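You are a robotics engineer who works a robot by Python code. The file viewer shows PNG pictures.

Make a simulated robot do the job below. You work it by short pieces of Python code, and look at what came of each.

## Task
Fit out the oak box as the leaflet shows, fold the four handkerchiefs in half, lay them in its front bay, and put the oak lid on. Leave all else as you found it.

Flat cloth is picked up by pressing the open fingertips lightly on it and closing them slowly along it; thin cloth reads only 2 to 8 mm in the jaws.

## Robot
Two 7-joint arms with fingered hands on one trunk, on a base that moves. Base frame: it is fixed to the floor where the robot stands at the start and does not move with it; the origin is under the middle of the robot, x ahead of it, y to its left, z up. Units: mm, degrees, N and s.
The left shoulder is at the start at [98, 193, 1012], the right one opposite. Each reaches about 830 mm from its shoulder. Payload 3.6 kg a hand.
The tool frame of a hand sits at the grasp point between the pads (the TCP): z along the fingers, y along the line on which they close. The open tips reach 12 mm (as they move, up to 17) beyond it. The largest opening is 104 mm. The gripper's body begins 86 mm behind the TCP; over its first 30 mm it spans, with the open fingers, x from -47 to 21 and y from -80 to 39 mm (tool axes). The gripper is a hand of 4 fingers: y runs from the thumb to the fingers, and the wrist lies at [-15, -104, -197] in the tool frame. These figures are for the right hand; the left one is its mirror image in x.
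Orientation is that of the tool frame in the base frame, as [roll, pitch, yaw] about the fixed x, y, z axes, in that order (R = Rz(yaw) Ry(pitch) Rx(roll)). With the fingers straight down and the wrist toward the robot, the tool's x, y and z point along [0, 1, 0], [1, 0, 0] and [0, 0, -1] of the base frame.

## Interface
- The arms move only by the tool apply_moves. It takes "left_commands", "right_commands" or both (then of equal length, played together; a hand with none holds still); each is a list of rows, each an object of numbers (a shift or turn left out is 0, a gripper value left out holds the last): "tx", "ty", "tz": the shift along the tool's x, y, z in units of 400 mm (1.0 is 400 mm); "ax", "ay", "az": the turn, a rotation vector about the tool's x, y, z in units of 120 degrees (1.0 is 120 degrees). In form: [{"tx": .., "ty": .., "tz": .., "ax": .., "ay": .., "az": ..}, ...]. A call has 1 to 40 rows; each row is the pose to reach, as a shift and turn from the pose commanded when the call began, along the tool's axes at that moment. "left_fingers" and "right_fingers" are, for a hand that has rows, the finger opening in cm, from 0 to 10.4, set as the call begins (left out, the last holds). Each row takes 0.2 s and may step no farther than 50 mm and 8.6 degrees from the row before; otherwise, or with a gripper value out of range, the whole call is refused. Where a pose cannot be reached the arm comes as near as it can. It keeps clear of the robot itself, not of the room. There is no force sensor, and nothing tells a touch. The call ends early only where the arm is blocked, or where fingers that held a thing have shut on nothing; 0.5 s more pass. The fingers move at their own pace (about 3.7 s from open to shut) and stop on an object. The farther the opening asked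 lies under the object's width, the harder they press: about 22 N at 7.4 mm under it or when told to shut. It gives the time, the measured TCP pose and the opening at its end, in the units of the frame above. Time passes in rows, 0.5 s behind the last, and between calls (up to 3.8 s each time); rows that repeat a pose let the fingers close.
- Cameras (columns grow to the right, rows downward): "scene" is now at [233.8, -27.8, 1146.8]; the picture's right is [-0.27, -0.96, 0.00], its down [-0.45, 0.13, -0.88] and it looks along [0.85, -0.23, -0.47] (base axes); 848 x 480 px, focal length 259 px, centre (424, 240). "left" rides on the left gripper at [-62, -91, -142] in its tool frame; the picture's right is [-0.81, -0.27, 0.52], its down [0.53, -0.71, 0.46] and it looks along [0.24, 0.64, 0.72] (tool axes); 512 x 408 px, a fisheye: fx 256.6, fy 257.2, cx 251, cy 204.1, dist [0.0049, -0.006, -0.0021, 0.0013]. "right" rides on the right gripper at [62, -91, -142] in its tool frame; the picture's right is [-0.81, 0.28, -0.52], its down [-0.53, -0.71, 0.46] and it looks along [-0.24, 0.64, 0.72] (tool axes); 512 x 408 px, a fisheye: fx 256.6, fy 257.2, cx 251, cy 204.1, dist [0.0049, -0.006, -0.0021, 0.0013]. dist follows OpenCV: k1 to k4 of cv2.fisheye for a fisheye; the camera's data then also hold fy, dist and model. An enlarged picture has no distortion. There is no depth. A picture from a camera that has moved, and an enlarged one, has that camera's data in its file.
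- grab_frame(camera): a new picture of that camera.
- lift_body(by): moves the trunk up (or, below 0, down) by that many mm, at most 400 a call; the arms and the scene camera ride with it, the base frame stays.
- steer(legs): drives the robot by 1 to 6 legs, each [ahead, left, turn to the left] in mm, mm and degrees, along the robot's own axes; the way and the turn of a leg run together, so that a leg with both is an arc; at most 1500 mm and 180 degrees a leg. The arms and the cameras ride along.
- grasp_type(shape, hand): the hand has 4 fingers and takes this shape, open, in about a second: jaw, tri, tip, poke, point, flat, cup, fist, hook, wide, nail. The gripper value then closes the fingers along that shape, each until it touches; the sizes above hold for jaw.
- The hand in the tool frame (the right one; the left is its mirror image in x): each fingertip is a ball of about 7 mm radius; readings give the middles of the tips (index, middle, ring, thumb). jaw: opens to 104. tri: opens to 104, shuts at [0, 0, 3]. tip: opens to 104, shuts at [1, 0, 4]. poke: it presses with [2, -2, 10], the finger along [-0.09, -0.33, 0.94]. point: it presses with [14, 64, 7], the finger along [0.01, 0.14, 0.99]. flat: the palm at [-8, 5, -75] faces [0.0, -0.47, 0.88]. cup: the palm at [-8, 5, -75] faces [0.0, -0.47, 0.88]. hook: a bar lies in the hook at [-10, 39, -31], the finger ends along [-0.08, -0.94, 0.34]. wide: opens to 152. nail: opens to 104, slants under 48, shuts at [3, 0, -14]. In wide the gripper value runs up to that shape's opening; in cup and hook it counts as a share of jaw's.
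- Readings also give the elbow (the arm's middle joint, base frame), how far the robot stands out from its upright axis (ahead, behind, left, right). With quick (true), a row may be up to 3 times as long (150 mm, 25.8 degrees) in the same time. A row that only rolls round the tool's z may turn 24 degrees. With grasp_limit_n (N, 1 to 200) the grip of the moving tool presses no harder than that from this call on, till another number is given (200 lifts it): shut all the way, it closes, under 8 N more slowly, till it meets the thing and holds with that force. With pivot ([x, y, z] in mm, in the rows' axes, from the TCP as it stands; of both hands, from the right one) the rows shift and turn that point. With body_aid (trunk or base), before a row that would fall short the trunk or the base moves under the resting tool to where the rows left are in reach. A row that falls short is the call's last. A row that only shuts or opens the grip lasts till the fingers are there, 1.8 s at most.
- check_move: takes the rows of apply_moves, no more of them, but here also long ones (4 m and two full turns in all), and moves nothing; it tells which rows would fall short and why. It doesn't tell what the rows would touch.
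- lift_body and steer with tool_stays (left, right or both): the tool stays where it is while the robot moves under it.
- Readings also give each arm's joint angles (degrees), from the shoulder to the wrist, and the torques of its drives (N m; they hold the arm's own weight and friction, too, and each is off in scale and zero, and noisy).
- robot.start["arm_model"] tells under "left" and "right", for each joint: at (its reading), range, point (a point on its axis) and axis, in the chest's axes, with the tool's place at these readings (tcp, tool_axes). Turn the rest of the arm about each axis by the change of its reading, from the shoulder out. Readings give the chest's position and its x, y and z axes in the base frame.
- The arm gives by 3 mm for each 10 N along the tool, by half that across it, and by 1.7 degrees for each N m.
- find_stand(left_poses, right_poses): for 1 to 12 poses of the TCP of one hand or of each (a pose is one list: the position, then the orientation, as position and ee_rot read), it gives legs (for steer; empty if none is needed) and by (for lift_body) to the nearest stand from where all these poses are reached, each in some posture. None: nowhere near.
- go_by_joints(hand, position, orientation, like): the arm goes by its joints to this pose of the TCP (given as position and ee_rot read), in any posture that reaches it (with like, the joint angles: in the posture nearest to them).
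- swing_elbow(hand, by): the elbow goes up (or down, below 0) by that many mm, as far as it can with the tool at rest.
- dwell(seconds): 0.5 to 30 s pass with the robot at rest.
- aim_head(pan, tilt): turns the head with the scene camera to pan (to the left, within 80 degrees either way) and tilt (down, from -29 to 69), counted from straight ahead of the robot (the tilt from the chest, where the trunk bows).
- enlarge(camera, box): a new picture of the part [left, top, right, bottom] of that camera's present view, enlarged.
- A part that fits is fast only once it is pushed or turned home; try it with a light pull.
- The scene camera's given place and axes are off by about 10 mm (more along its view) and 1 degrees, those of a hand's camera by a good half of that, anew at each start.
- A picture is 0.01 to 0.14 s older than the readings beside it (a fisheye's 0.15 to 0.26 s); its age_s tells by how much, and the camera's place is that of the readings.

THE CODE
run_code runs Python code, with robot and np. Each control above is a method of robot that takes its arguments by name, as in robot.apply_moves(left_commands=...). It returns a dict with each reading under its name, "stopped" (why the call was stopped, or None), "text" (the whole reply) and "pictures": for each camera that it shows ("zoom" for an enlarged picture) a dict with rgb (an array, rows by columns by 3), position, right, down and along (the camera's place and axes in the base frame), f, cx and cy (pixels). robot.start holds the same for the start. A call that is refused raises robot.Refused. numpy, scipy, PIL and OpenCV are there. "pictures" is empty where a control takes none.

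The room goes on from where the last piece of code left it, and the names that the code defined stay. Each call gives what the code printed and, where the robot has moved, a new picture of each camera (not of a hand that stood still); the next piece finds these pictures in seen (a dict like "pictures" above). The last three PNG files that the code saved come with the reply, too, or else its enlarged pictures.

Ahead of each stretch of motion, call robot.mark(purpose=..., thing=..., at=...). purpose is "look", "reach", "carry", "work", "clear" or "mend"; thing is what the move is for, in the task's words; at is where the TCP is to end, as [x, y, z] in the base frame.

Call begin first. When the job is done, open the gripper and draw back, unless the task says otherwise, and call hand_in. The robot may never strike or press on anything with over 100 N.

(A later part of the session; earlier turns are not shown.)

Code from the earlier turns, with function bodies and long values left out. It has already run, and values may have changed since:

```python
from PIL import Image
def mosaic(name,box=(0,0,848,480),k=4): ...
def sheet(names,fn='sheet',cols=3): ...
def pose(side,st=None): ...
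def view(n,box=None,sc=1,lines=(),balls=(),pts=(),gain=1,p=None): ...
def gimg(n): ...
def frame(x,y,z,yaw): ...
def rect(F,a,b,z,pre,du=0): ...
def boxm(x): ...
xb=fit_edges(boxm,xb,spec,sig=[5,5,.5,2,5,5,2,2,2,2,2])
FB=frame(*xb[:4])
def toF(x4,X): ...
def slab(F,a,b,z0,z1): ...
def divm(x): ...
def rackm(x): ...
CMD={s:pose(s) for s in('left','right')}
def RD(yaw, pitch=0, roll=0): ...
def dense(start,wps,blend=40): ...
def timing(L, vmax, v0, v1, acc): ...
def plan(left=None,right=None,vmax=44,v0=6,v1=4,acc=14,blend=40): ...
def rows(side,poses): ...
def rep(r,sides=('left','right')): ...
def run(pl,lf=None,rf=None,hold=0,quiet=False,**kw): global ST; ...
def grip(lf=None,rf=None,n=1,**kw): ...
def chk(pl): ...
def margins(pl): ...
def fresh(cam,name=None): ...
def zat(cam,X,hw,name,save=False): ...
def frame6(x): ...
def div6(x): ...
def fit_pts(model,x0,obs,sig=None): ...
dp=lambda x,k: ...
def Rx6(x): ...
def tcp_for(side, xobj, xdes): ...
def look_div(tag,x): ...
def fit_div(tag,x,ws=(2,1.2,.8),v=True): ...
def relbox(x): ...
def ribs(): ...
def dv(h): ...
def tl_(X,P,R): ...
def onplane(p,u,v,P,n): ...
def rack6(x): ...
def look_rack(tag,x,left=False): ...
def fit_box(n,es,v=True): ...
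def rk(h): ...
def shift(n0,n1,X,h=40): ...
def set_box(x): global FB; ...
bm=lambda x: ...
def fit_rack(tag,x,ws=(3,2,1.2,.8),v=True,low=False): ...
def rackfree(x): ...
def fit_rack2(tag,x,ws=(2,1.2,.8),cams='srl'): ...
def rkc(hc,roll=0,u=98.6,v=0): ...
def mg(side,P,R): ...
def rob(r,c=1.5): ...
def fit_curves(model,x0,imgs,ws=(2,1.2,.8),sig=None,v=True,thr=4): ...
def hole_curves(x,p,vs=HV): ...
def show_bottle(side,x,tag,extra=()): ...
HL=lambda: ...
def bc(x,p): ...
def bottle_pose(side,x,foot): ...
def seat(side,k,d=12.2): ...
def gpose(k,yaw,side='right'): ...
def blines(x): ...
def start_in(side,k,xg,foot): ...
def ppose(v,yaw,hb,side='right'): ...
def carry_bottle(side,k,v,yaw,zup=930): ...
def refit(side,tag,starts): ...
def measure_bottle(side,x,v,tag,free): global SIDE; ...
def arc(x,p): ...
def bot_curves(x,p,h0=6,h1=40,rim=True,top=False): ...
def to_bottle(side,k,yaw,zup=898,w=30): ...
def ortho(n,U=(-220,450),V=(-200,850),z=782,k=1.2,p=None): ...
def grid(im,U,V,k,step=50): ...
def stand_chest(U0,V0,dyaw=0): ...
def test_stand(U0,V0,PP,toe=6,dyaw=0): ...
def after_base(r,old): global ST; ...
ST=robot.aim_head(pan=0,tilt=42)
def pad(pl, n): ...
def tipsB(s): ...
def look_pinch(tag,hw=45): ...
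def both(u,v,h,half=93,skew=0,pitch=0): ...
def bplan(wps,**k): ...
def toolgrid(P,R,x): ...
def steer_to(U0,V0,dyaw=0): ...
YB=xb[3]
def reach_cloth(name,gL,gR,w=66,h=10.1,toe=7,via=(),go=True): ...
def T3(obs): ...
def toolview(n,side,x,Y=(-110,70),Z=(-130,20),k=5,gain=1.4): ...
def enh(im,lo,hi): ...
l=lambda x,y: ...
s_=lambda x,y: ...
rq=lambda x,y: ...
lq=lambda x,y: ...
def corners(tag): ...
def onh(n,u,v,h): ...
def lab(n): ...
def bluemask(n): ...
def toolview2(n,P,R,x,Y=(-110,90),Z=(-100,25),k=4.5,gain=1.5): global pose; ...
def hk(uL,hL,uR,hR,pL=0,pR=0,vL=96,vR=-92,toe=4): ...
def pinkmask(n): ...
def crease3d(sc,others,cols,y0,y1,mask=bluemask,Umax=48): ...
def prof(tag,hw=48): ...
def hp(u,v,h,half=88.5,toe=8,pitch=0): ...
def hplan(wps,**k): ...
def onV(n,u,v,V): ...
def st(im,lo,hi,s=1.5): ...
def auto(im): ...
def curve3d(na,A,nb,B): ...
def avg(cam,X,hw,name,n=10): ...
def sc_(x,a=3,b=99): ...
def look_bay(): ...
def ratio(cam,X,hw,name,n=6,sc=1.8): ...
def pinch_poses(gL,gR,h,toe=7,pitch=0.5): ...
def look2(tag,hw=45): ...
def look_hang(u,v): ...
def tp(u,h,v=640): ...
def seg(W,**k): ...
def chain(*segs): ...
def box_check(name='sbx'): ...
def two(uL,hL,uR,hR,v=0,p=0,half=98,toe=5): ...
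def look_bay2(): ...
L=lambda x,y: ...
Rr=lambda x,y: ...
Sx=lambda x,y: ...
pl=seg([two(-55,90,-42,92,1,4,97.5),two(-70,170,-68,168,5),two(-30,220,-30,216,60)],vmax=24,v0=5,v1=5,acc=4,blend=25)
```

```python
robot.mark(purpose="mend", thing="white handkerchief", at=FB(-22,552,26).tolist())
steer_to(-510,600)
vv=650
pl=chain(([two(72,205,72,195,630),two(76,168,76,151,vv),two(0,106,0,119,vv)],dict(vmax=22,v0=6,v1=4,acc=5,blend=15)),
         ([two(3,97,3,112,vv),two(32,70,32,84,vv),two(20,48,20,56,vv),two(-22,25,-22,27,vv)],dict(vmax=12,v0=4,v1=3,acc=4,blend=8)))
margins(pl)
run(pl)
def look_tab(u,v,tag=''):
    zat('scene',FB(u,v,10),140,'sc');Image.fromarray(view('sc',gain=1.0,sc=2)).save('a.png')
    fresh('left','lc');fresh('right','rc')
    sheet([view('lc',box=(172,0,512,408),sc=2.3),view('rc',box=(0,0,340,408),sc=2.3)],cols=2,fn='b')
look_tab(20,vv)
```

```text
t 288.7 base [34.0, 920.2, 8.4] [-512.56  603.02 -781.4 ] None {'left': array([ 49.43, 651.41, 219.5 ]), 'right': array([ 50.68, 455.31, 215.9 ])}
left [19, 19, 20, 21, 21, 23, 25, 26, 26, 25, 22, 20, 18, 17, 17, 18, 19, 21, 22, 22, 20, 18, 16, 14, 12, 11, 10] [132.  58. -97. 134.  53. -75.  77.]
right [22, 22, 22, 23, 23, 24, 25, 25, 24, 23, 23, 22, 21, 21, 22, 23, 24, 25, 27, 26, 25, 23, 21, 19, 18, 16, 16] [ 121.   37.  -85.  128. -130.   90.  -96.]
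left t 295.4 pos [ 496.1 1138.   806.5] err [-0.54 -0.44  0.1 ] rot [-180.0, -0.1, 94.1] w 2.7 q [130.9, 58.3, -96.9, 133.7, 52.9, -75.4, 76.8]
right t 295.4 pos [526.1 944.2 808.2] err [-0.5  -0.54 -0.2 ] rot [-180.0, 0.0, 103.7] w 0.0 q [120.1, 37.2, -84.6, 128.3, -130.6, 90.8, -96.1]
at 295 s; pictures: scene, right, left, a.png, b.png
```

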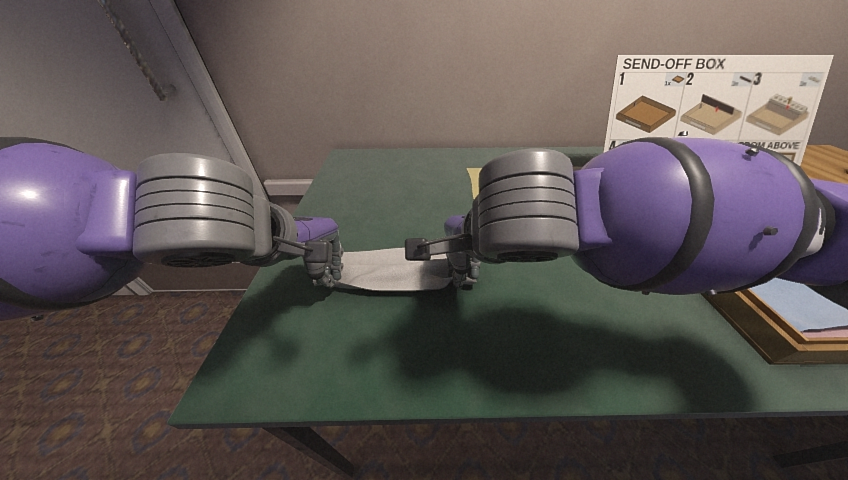

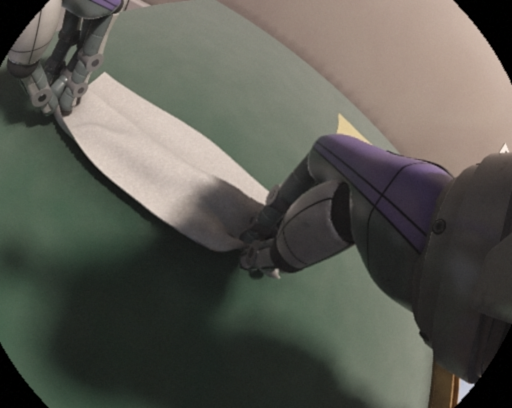

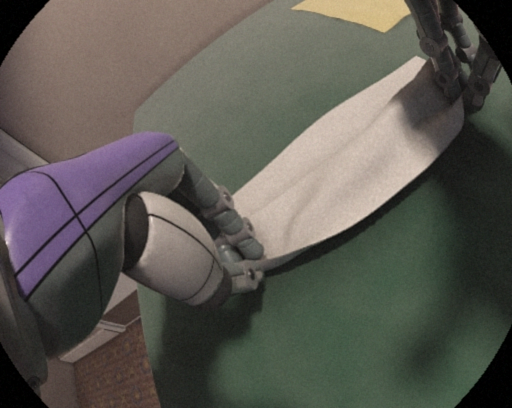

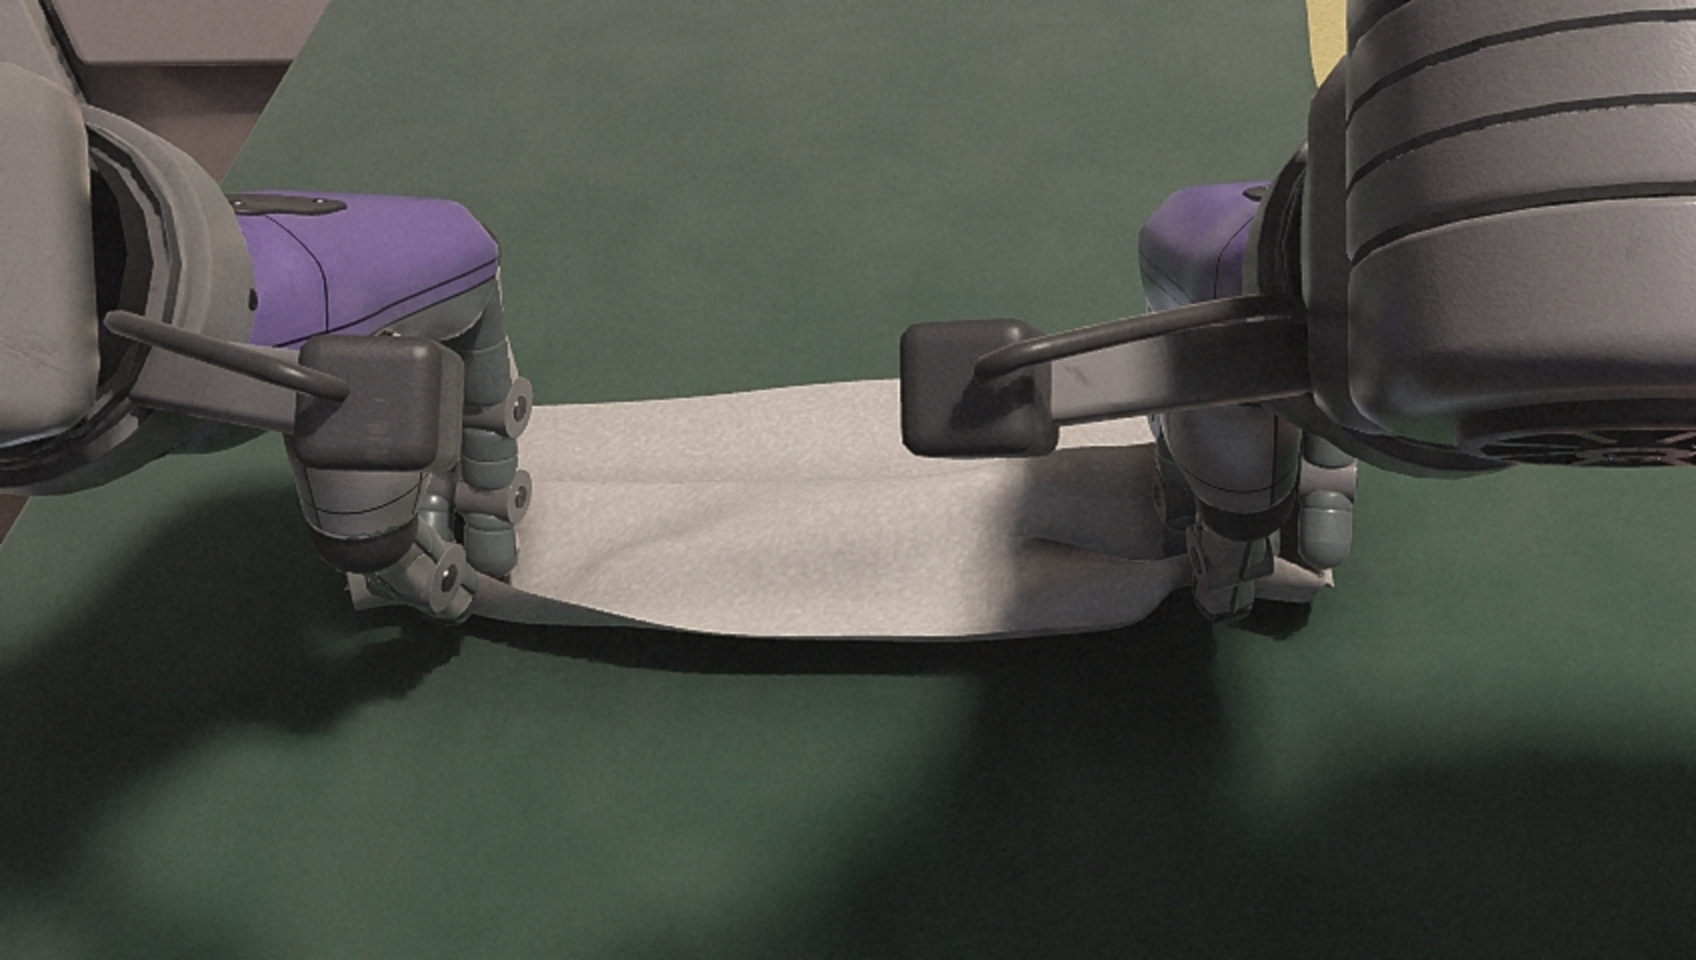

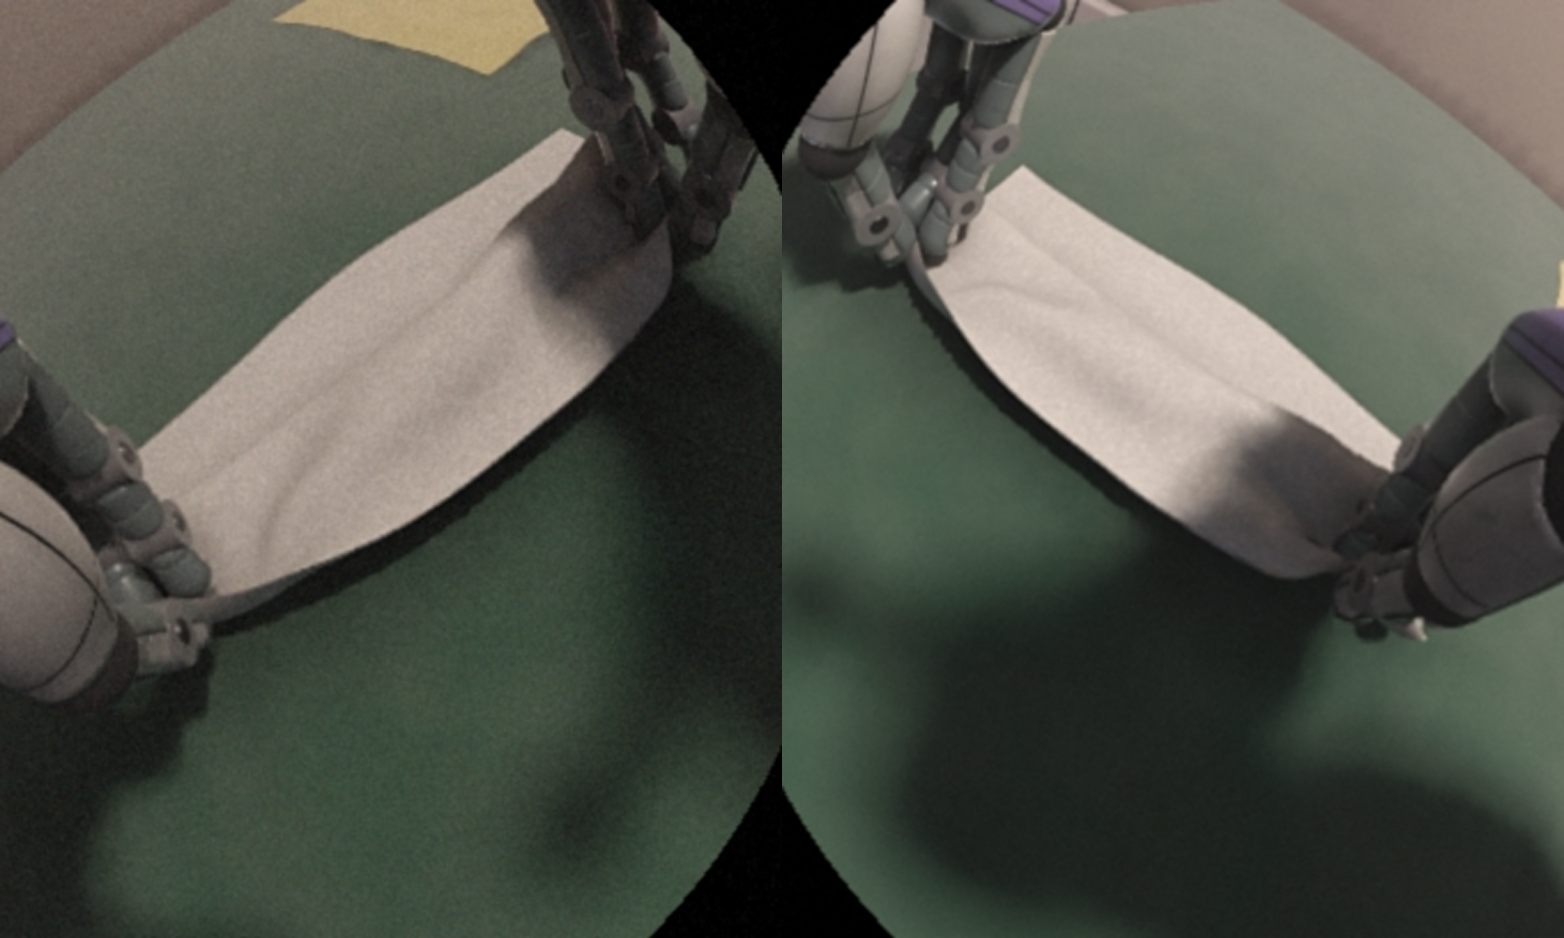

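```python
cL=onh('rc',(1022-782)/2.3,166/2.3,.5);cR=onh('lc',172+562/2.3,129/2.3,.5);print(cL,cR,onh('rc',(1130-782)/2.3,238/2.3,.5),onh('lc',172+440/2.3,207/2.3,.5))
print('fold line',onh('rc',(1040-782)/2.3,250/2.3,5),onh('lc',172+480/2.3,260/2.3,5))
```

```text
[ 59.9 770.6   0.5] [ 63.6 511.    0.5] [ 62.9 701.9   0.5] [ 68.  587.5   0.5]
fold line [ 22.  719.2   5. ] [ 28.3 601.5   5. ]
at 295 s; pictures: none, as the robot has not moved
```

```python
vv=641
def two2(u,h,p=-6,du=3):return two(u,h,u+du,h,vv,p,96)
W0=[two(-22,25,-22,27,650)]*3
robot.mark(purpose="mend", thing="white handkerchief", at=two2(240,11.3)[1][0].tolist())
run({'left':[w[0] for w in W0],'right':[w[1] for w in W0]},lf=15,rf=15)
pl=chain(([two(-20,50,-20,50,648,-2),two2(38,48),two2(38,11.2)],dict(vmax=18,v0=6,v1=2,acc=5,blend=18)))
margins(pl);run(pl)
for s in('left','right'):print(tipsB(s).round(1).tolist())
look_tab(20,vv)
```

```text
left t 296.7 pos [ 496.2 1137.9  806.8] err [-0.44 -0.54  0.4 ] rot [-180.0, -0.1, 94.0] w 15.6 q [131.0, 58.3, -96.9, 133.7, 53.0, -75.4, 76.7]
right t 296.7 pos [526.2 944.3 808.5] err [-0.4  -0.44  0.1 ] rot [-180.0, 0.0, 103.7] w 15.0 q [120.1, 37.2, -84.6, 128.3, -130.6, 90.8, -96.1]
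left [11, 12, 16, 21, 25, 28, 29, 29, 29, 29] [130.  49. -97. 115.  62. -71.  67.]
right [16, 18, 21, 26, 28, 29, 30, 31, 32, 32] [ 120.   34.  -84.  110. -124.   83. -110.]
left t 299.2 pos [ 557.2 1136.   793.7] err [-0.42 -0.74  1.1 ] rot [-174.1, 0.1, 94.0] w 15.6 q [130.1, 49.3, -96.2, 115.0, 61.6, -71.5, 66.9]
right t 299.2 pos [589.8 947.2 793.6] err [-0.13 -0.25  1.  ] rot [-174.1, 0.0, 103.7] w 15.3 q [120.4, 34.6, -84.4, 110.0, -123.9, 82.8, -109.1]
[[51.1, 729.3, 6.4], [53.2, 746.8, 6.5], [54.9, 763.2, 11.1], [22.2, 737.3, 10.9]]
[[53.8, 552.5, 7.3], [55.9, 534.8, 6.2], [57.9, 517.9, 10.3], [24.6, 543.9, 10.6]]
at 299 s; pictures: scene, right, left, a.png, b.png
```

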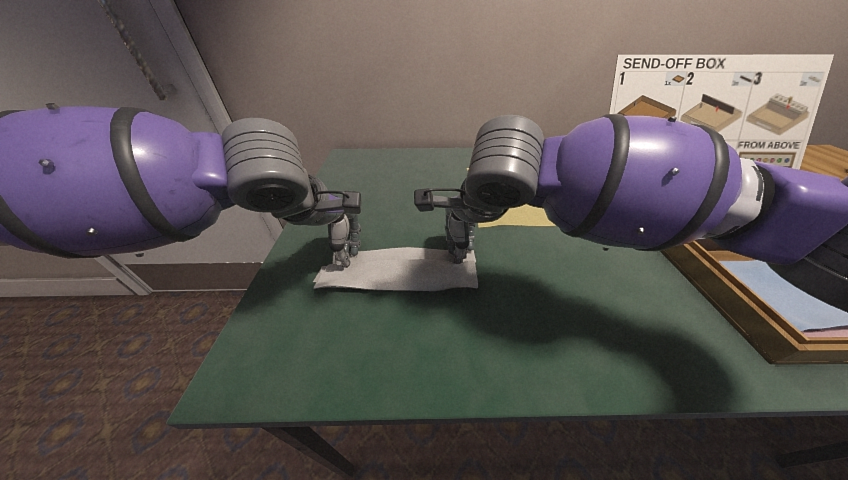

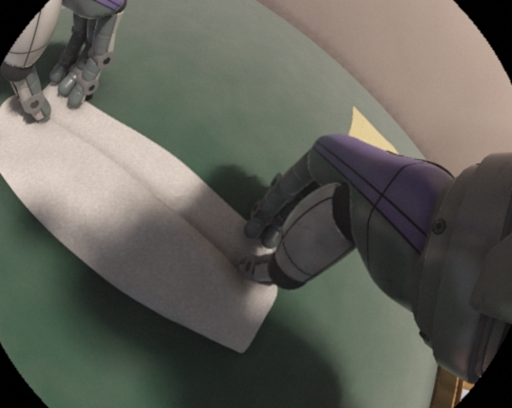

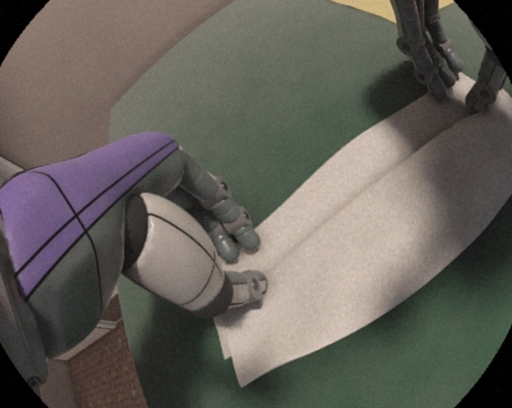

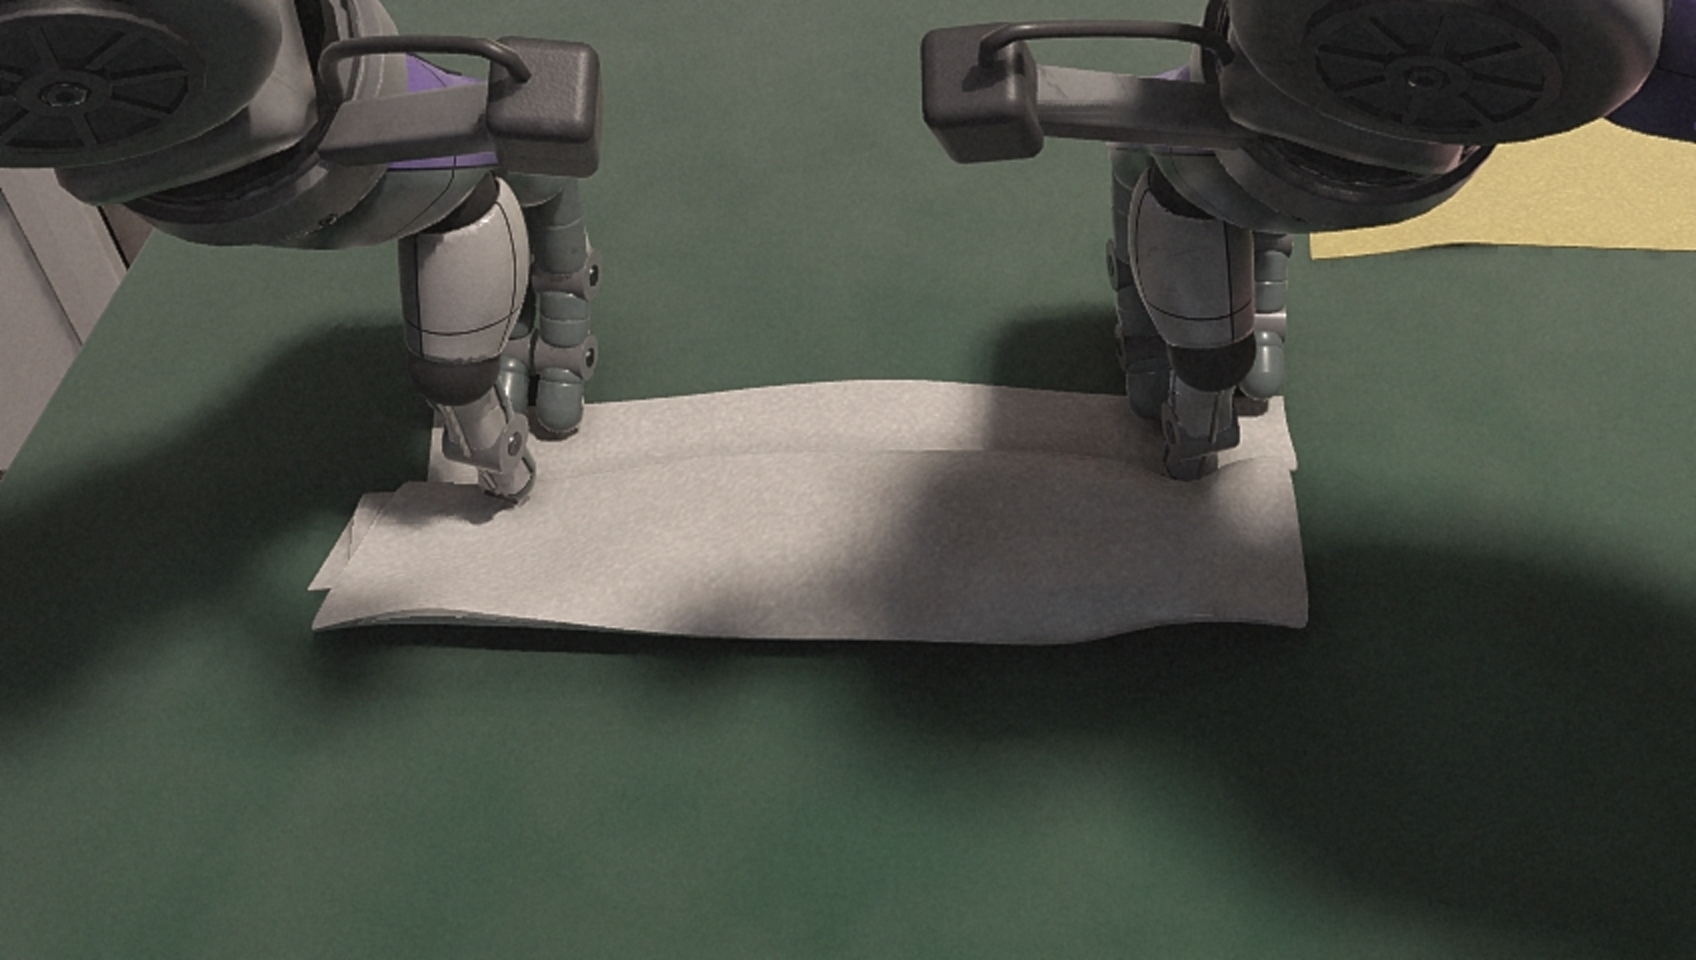

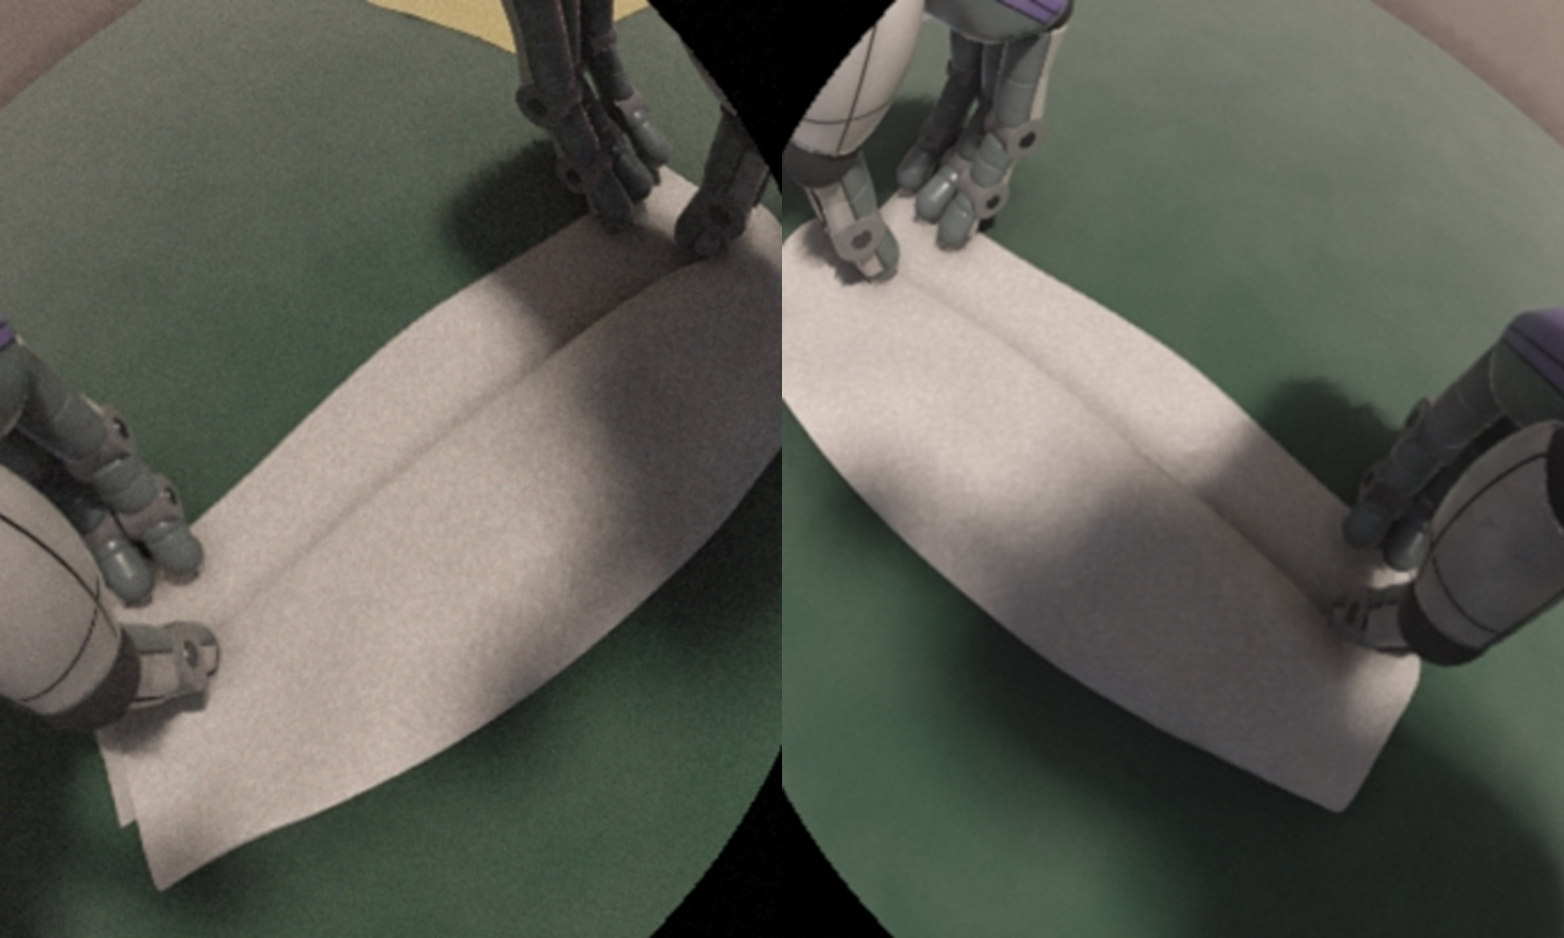

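```python
pl=chain(([two2(44,13.3,-14),two2(240,13.5,-14)],dict(vmax=20,v0=8,v1=4,acc=5,blend=3)))
margins(pl);run(pl)
for s in('left','right'):print(tipsB(s).round(1).tolist())
look_tab(110,vv)
```

```text
left [31, 34, 38, 39, 40, 40, 40, 41, 41, 42, 42, 41, 34, 24, 9] [127.   2. -88.  11.  86. -67.   5.]
right [32, 31, 31, 32, 33, 34, 36, 37, 34, 29, 23, 17, 5, -7, -10] [ 126.   -6.  -79.   11. -107.   67. -167.]
left t 302.6 pos [ 750.7 1165.9  795.9] err [-6.55 -1.71  1.  ] rot [-166.1, 0.1, 93.8] w 15.6 q [126.8, 9.6, -89.5, 26.8, 84.4, -67.3, 13.5]
right t 302.6 pos [774.3 975.8 795.6] err [-15.25  -2.52   0.7 ] rot [-166.2, -0.1, 103.8] w 15.6 q [125.6, -5.2, -79.0, 13.3, -106.6, 68.5, -165.9]
[[245.9, 729.3, 6.7], [248.1, 746.8, 6.7], [250.5, 763.1, 11.2], [216.8, 738.2, 14.7]]
[[240.5, 551.8, 6.5], [241.3, 534.8, 6.9], [244.2, 518.0, 10.2], [211.2, 543.9, 14.8]]
at 303 s; pictures: scene, right, left, a.png, b.png
```

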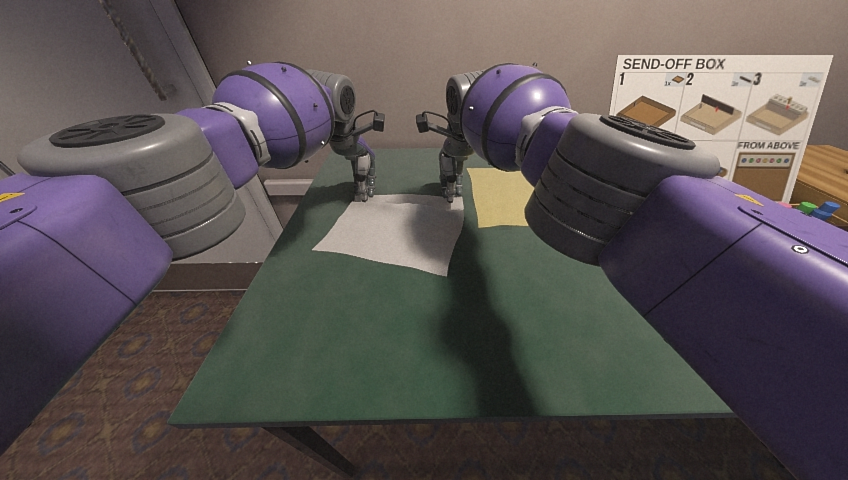

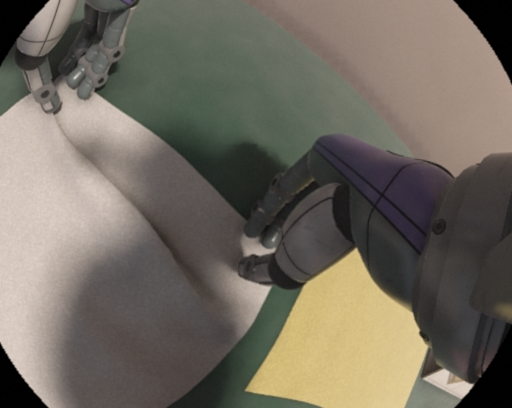

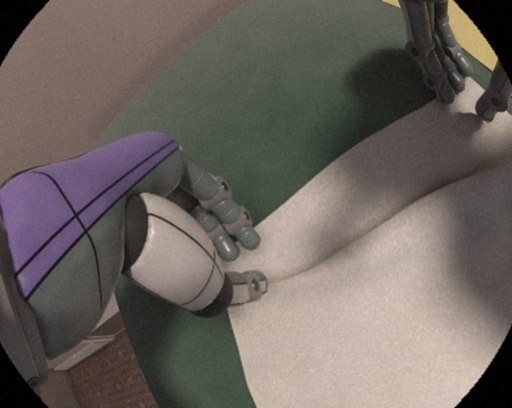

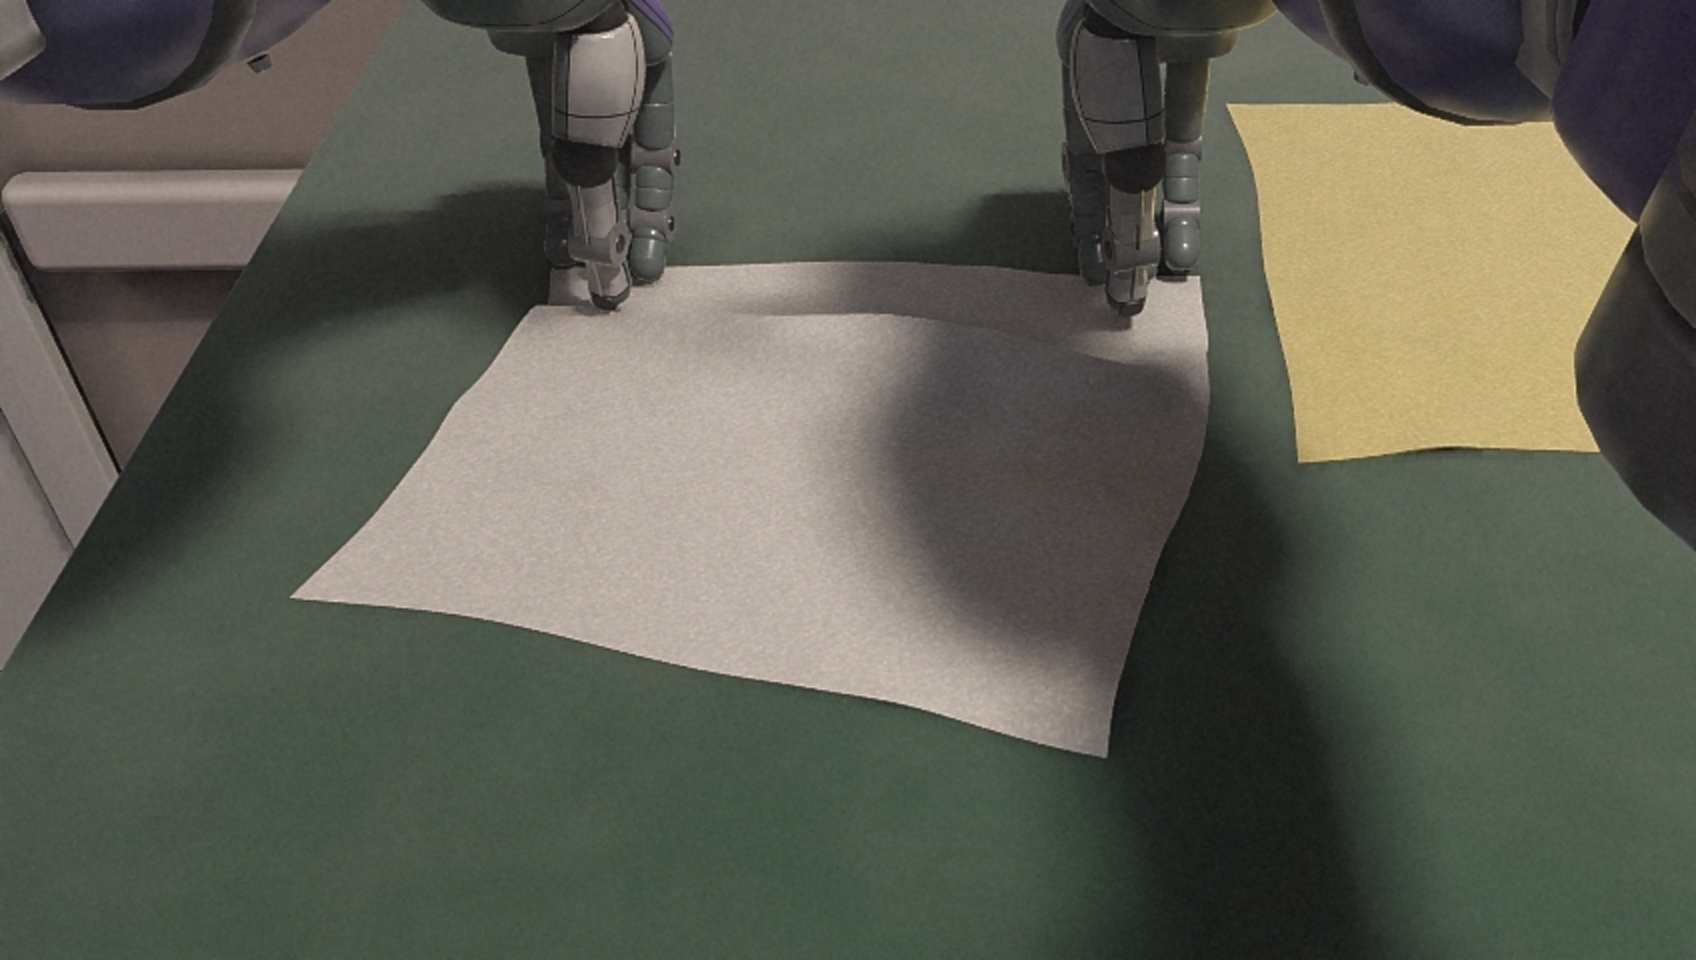

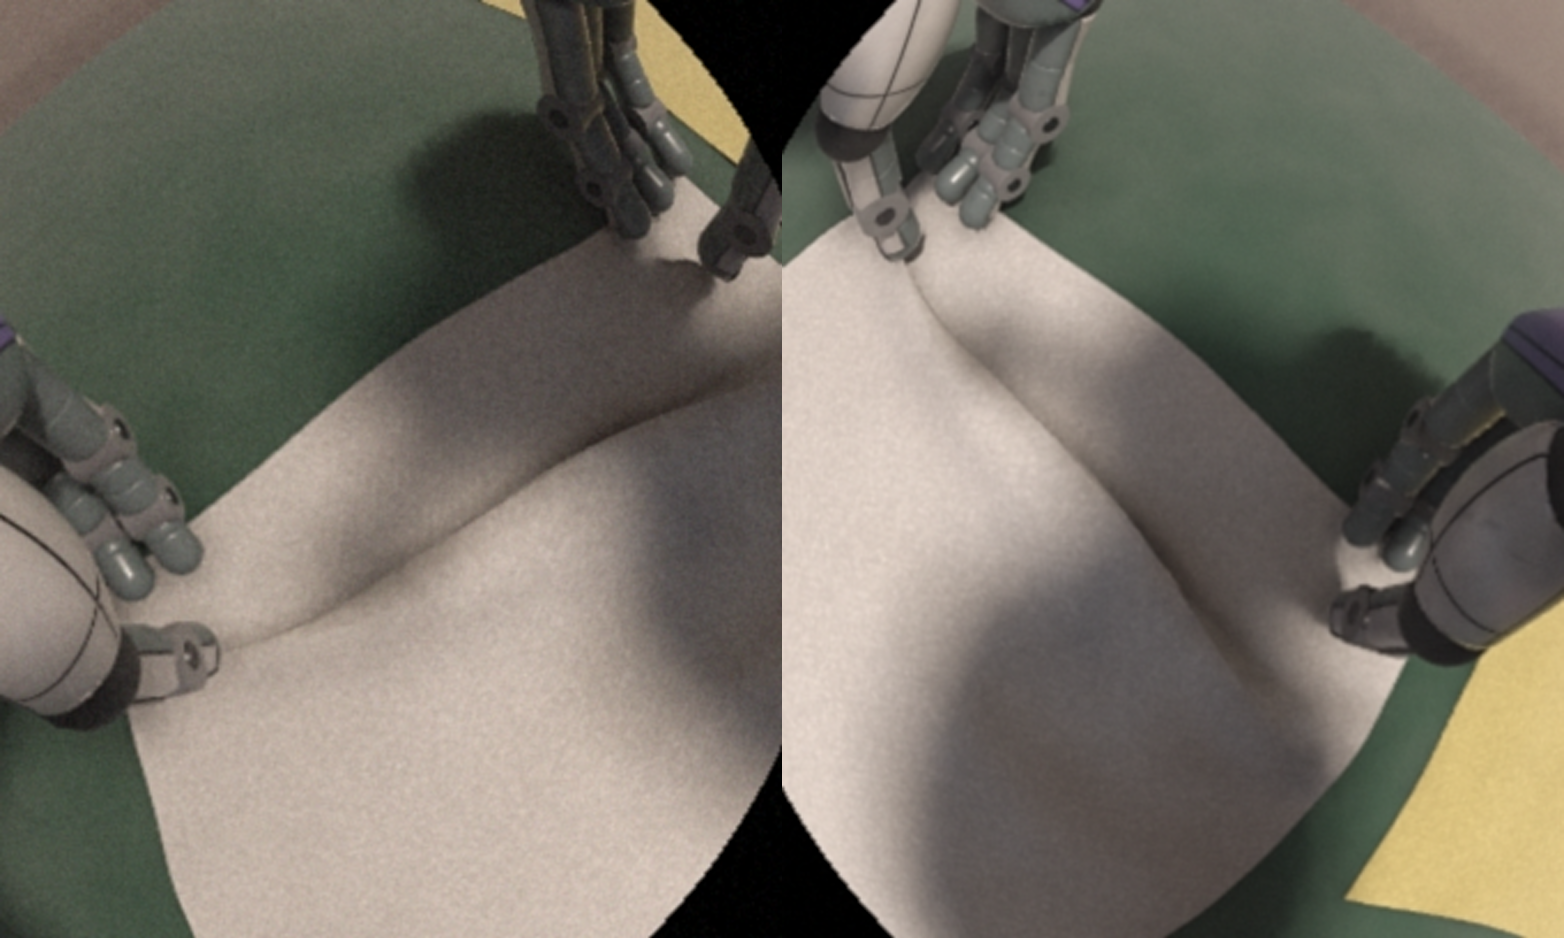

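```python
import inspect
for s in ['left','right']:
    print(s,pose(s))
print(CMD)
```

```text
left (array([ 750.7, 1165.9,  795.9]), array([[-0.07,  0.97, -0.24],
       [ 1.  ,  0.06, -0.02],
       [-0.  , -0.24, -0.97]]))
right (array([774.3, 975.8, 795.6]), array([[-0.24,  0.94, -0.23],
       [ 0.97,  0.23, -0.06],
       [ 0.  , -0.24, -0.97]]))
{'left': (array([ 757.25, 1167.61,  794.9 ]), array([[-0.07,  0.97, -0.24],
       [ 1.  ,  0.06, -0.02],
       [ 0.  , -0.24, -0.97]])), 'right': (array([789.55, 978.32, 794.9 ]), array([[-0.24,  0.94, -0.23],
       [ 0.97,  0.23, -0.06],
       [-0.  , -0.24, -0.97]]))}
at 303 s; pictures: none, as the robot has not moved
```

```python
for s in ['left','right']: CMD[s]=pose(s)
fresh('scene','s0'); fresh('left','l0'); fresh('right','r0')
view('s0',sc=2); view('l0',sc=2); view('r0',sc=2)
print(toF(xb,pose('left')[0]),toF(xb,pose('right')[0]))
```

```text
[233.27 736.31  14.5 ] [227.54 544.84  14.2 ]
at 303 s; pictures: none, as the robot has not moved
```

```python
look_tab(130,630)
mosaic('m0',box=(212,180,636,420))
o=ortho('m0',U=(-60,320),V=(440,820),z=783,k=2.6)
Image.fromarray(grid(o,(-60,320),(440,820),2.6)).save('c.png')
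```

```text
at 303 s; pictures: a.png, b.png, c.png
```

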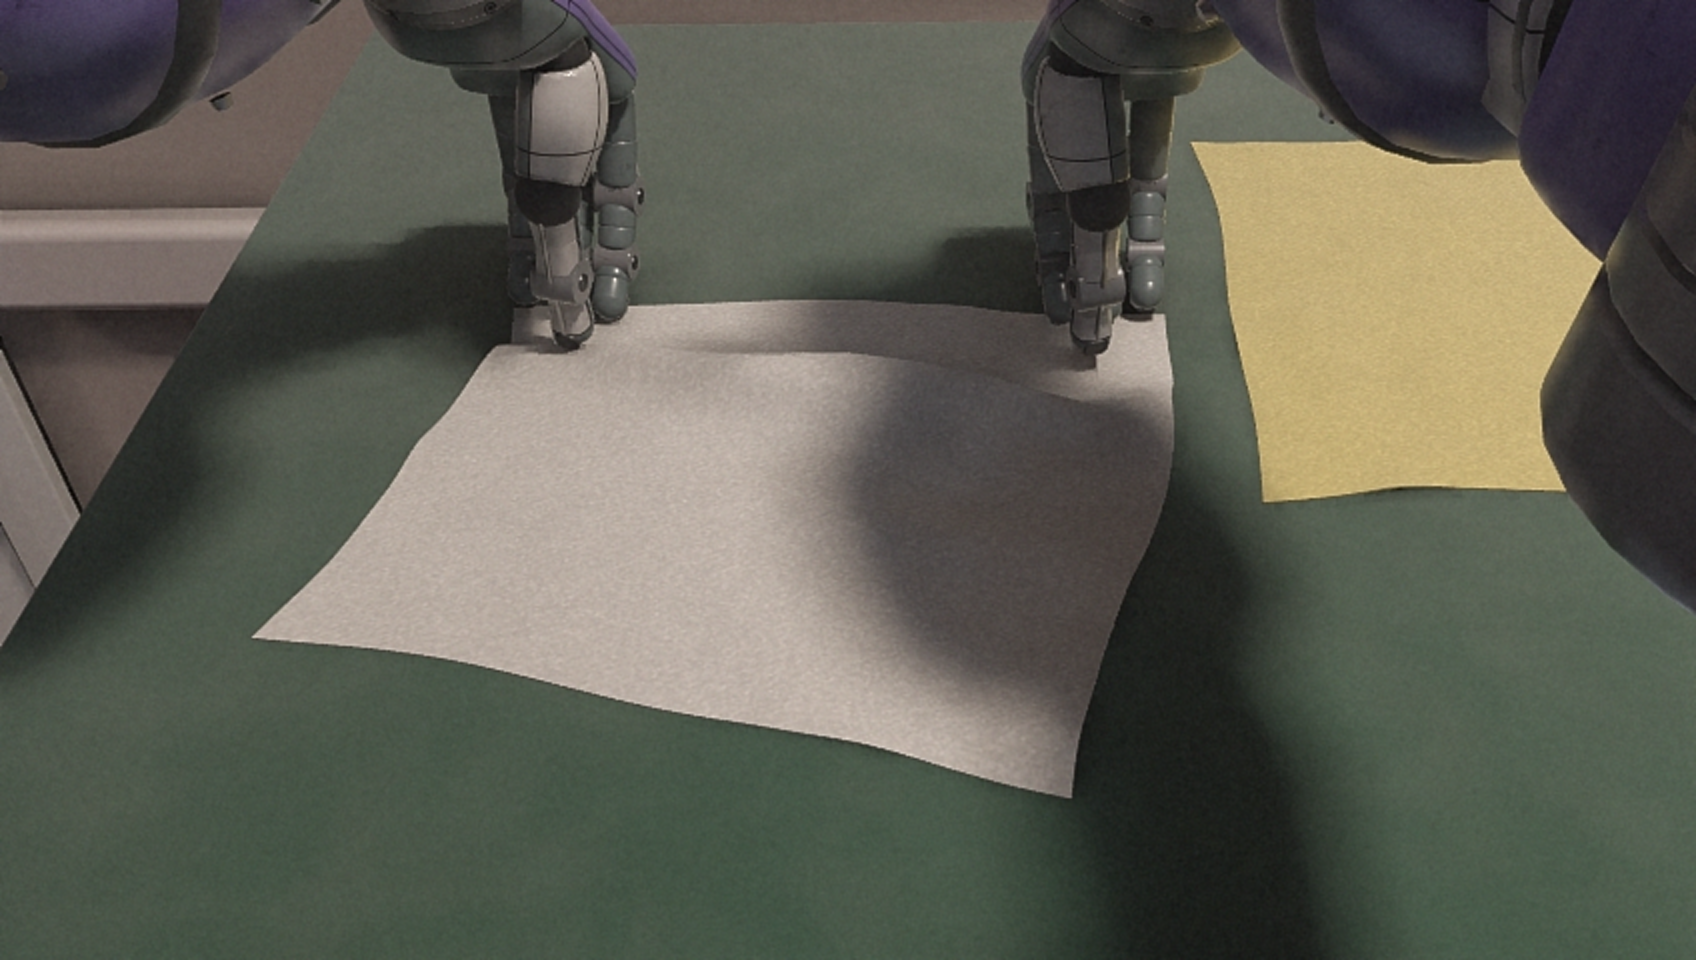

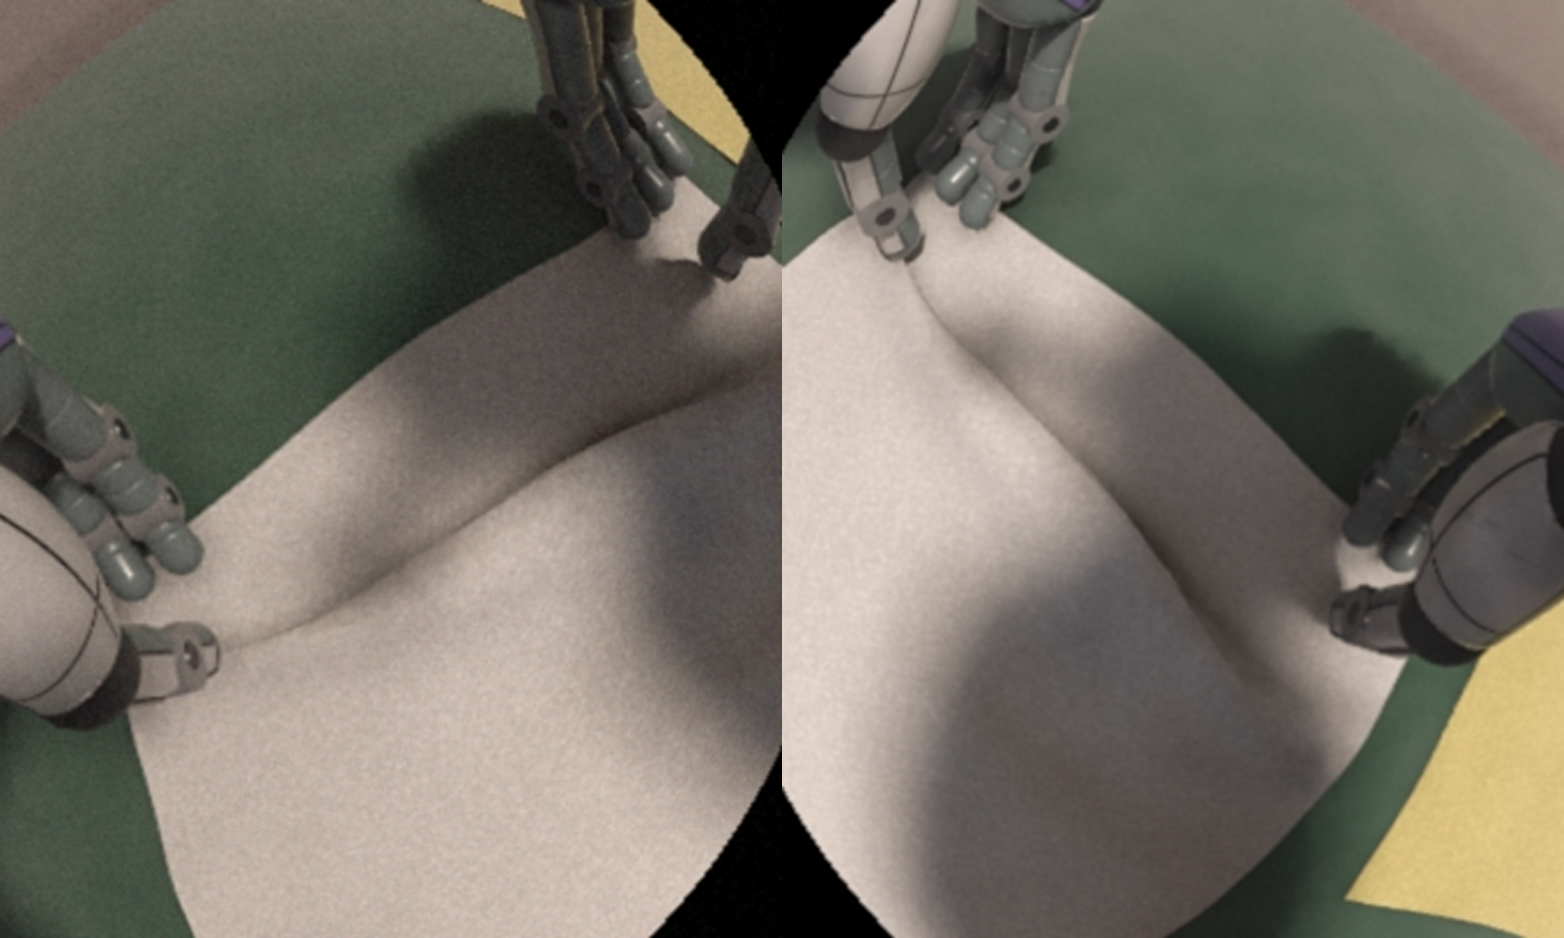

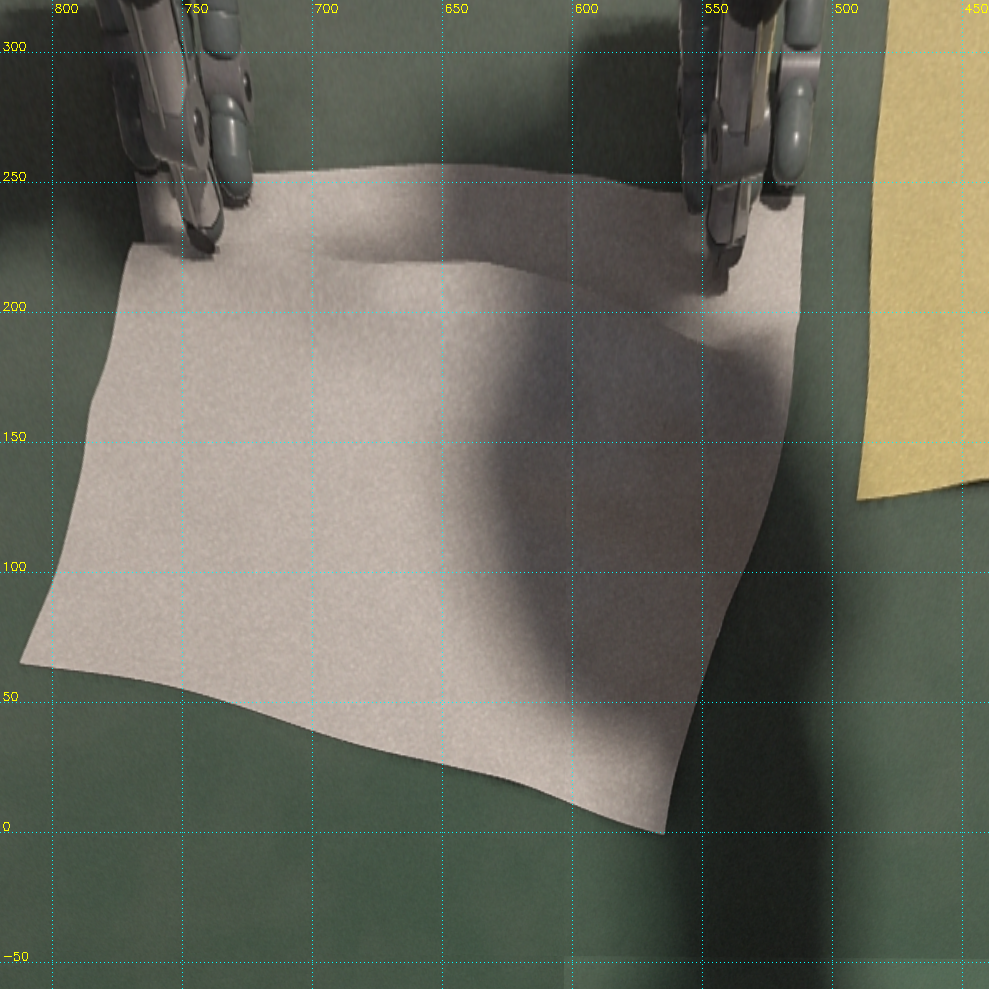

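```python
print([k for k in ST.keys()])
for s in('left','right'):
    P,R=pose(s);sg=1 if s=='right' else -1
    print(s,'elbow',toF(xb,np.array(ST[s+'_elbow'])).round(),'wrist',toF(xb,P+R@[-15*sg,-104,-197]).round(),'cam',toF(xb,P+R@[62*sg,-91,-142]).round(),tipsB(s).round(1).tolist())
G=(80,688)
Rr=RD(YB+15,0.2);Pr=FB(*G,10)
print('right at G: wrist',toF(xb,Pr+Rr@[-15,-104,-197]).round(),'cam',toF(xb,Pr+Rr@[62,-91,-142]).round())
P0,R0=pose('right')
pl=plan(right=[(P0+[-4,0,22],R0),(FB(150,590,52),RD(YB+12,-5)),(FB(*G,42),Rr),(Pr,Rr)],vmax=40,v1=2.5,acc=10,blend=30);margins(pl);print(len(pl['right']))
print(robot.check_move(right_commands=rows('right',pl['right']))['text'])
```

```text
['stopped', 'text', 't', 'left_position', 'left_ee_rot', 'left_width', 'left_shape', 'left_fingertips', 'left_joint angles', 'left_joint torques', 'left_elbow', 'right_position', 'right_ee_rot', 'right_width', 'right_shape', 'right_fingertips', 'right_joint angles', 'right_joint torques', 'right_elbow', 'right hand out of reach, approached as far as the arm can', "left joints allow a turn about the tool's z of", "right joints allow a turn about the tool's z of", 'trunk travel left (down, up)', 'robot x, y, heading', 'stands out', 'chest position', 'chest axes', 'head pan, tilt', 'pictures']
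left elbow [-102.  815.  232.] wrist [181. 756. 231.] cam [174. 680. 174.] [[245.9, 729.3, 6.7], [248.1, 746.8, 6.7], [250.5, 763.1, 11.2], [216.8, 738.2, 14.7]]
right elbow [-107.  462.  231.] wrist [175. 525. 230.] cam [168. 602. 174.] [[240.5, 551.8, 6.5], [241.3, 534.8, 6.9], [244.2, 518.0, 10.2], [211.2, 543.9, 14.8]]
right at G: wrist [-17. 646. 207.] cam [-24. 724. 152.]
right [10, 17, 27, 36, 40, 39, 37, 35, 35, 34, 34] [ 121.   12.  -87.   90. -130.   76. -113.]
11
every row is in reach
right fingertips at the last pose, as now bent (base frame): [[618.0, 1106.0, 787.0], [624.0, 1090.0, 787.0], [632.0, 1075.0, 791.0], [592.0, 1088.0, 788.0]]
at 303 s; pictures: scene
```

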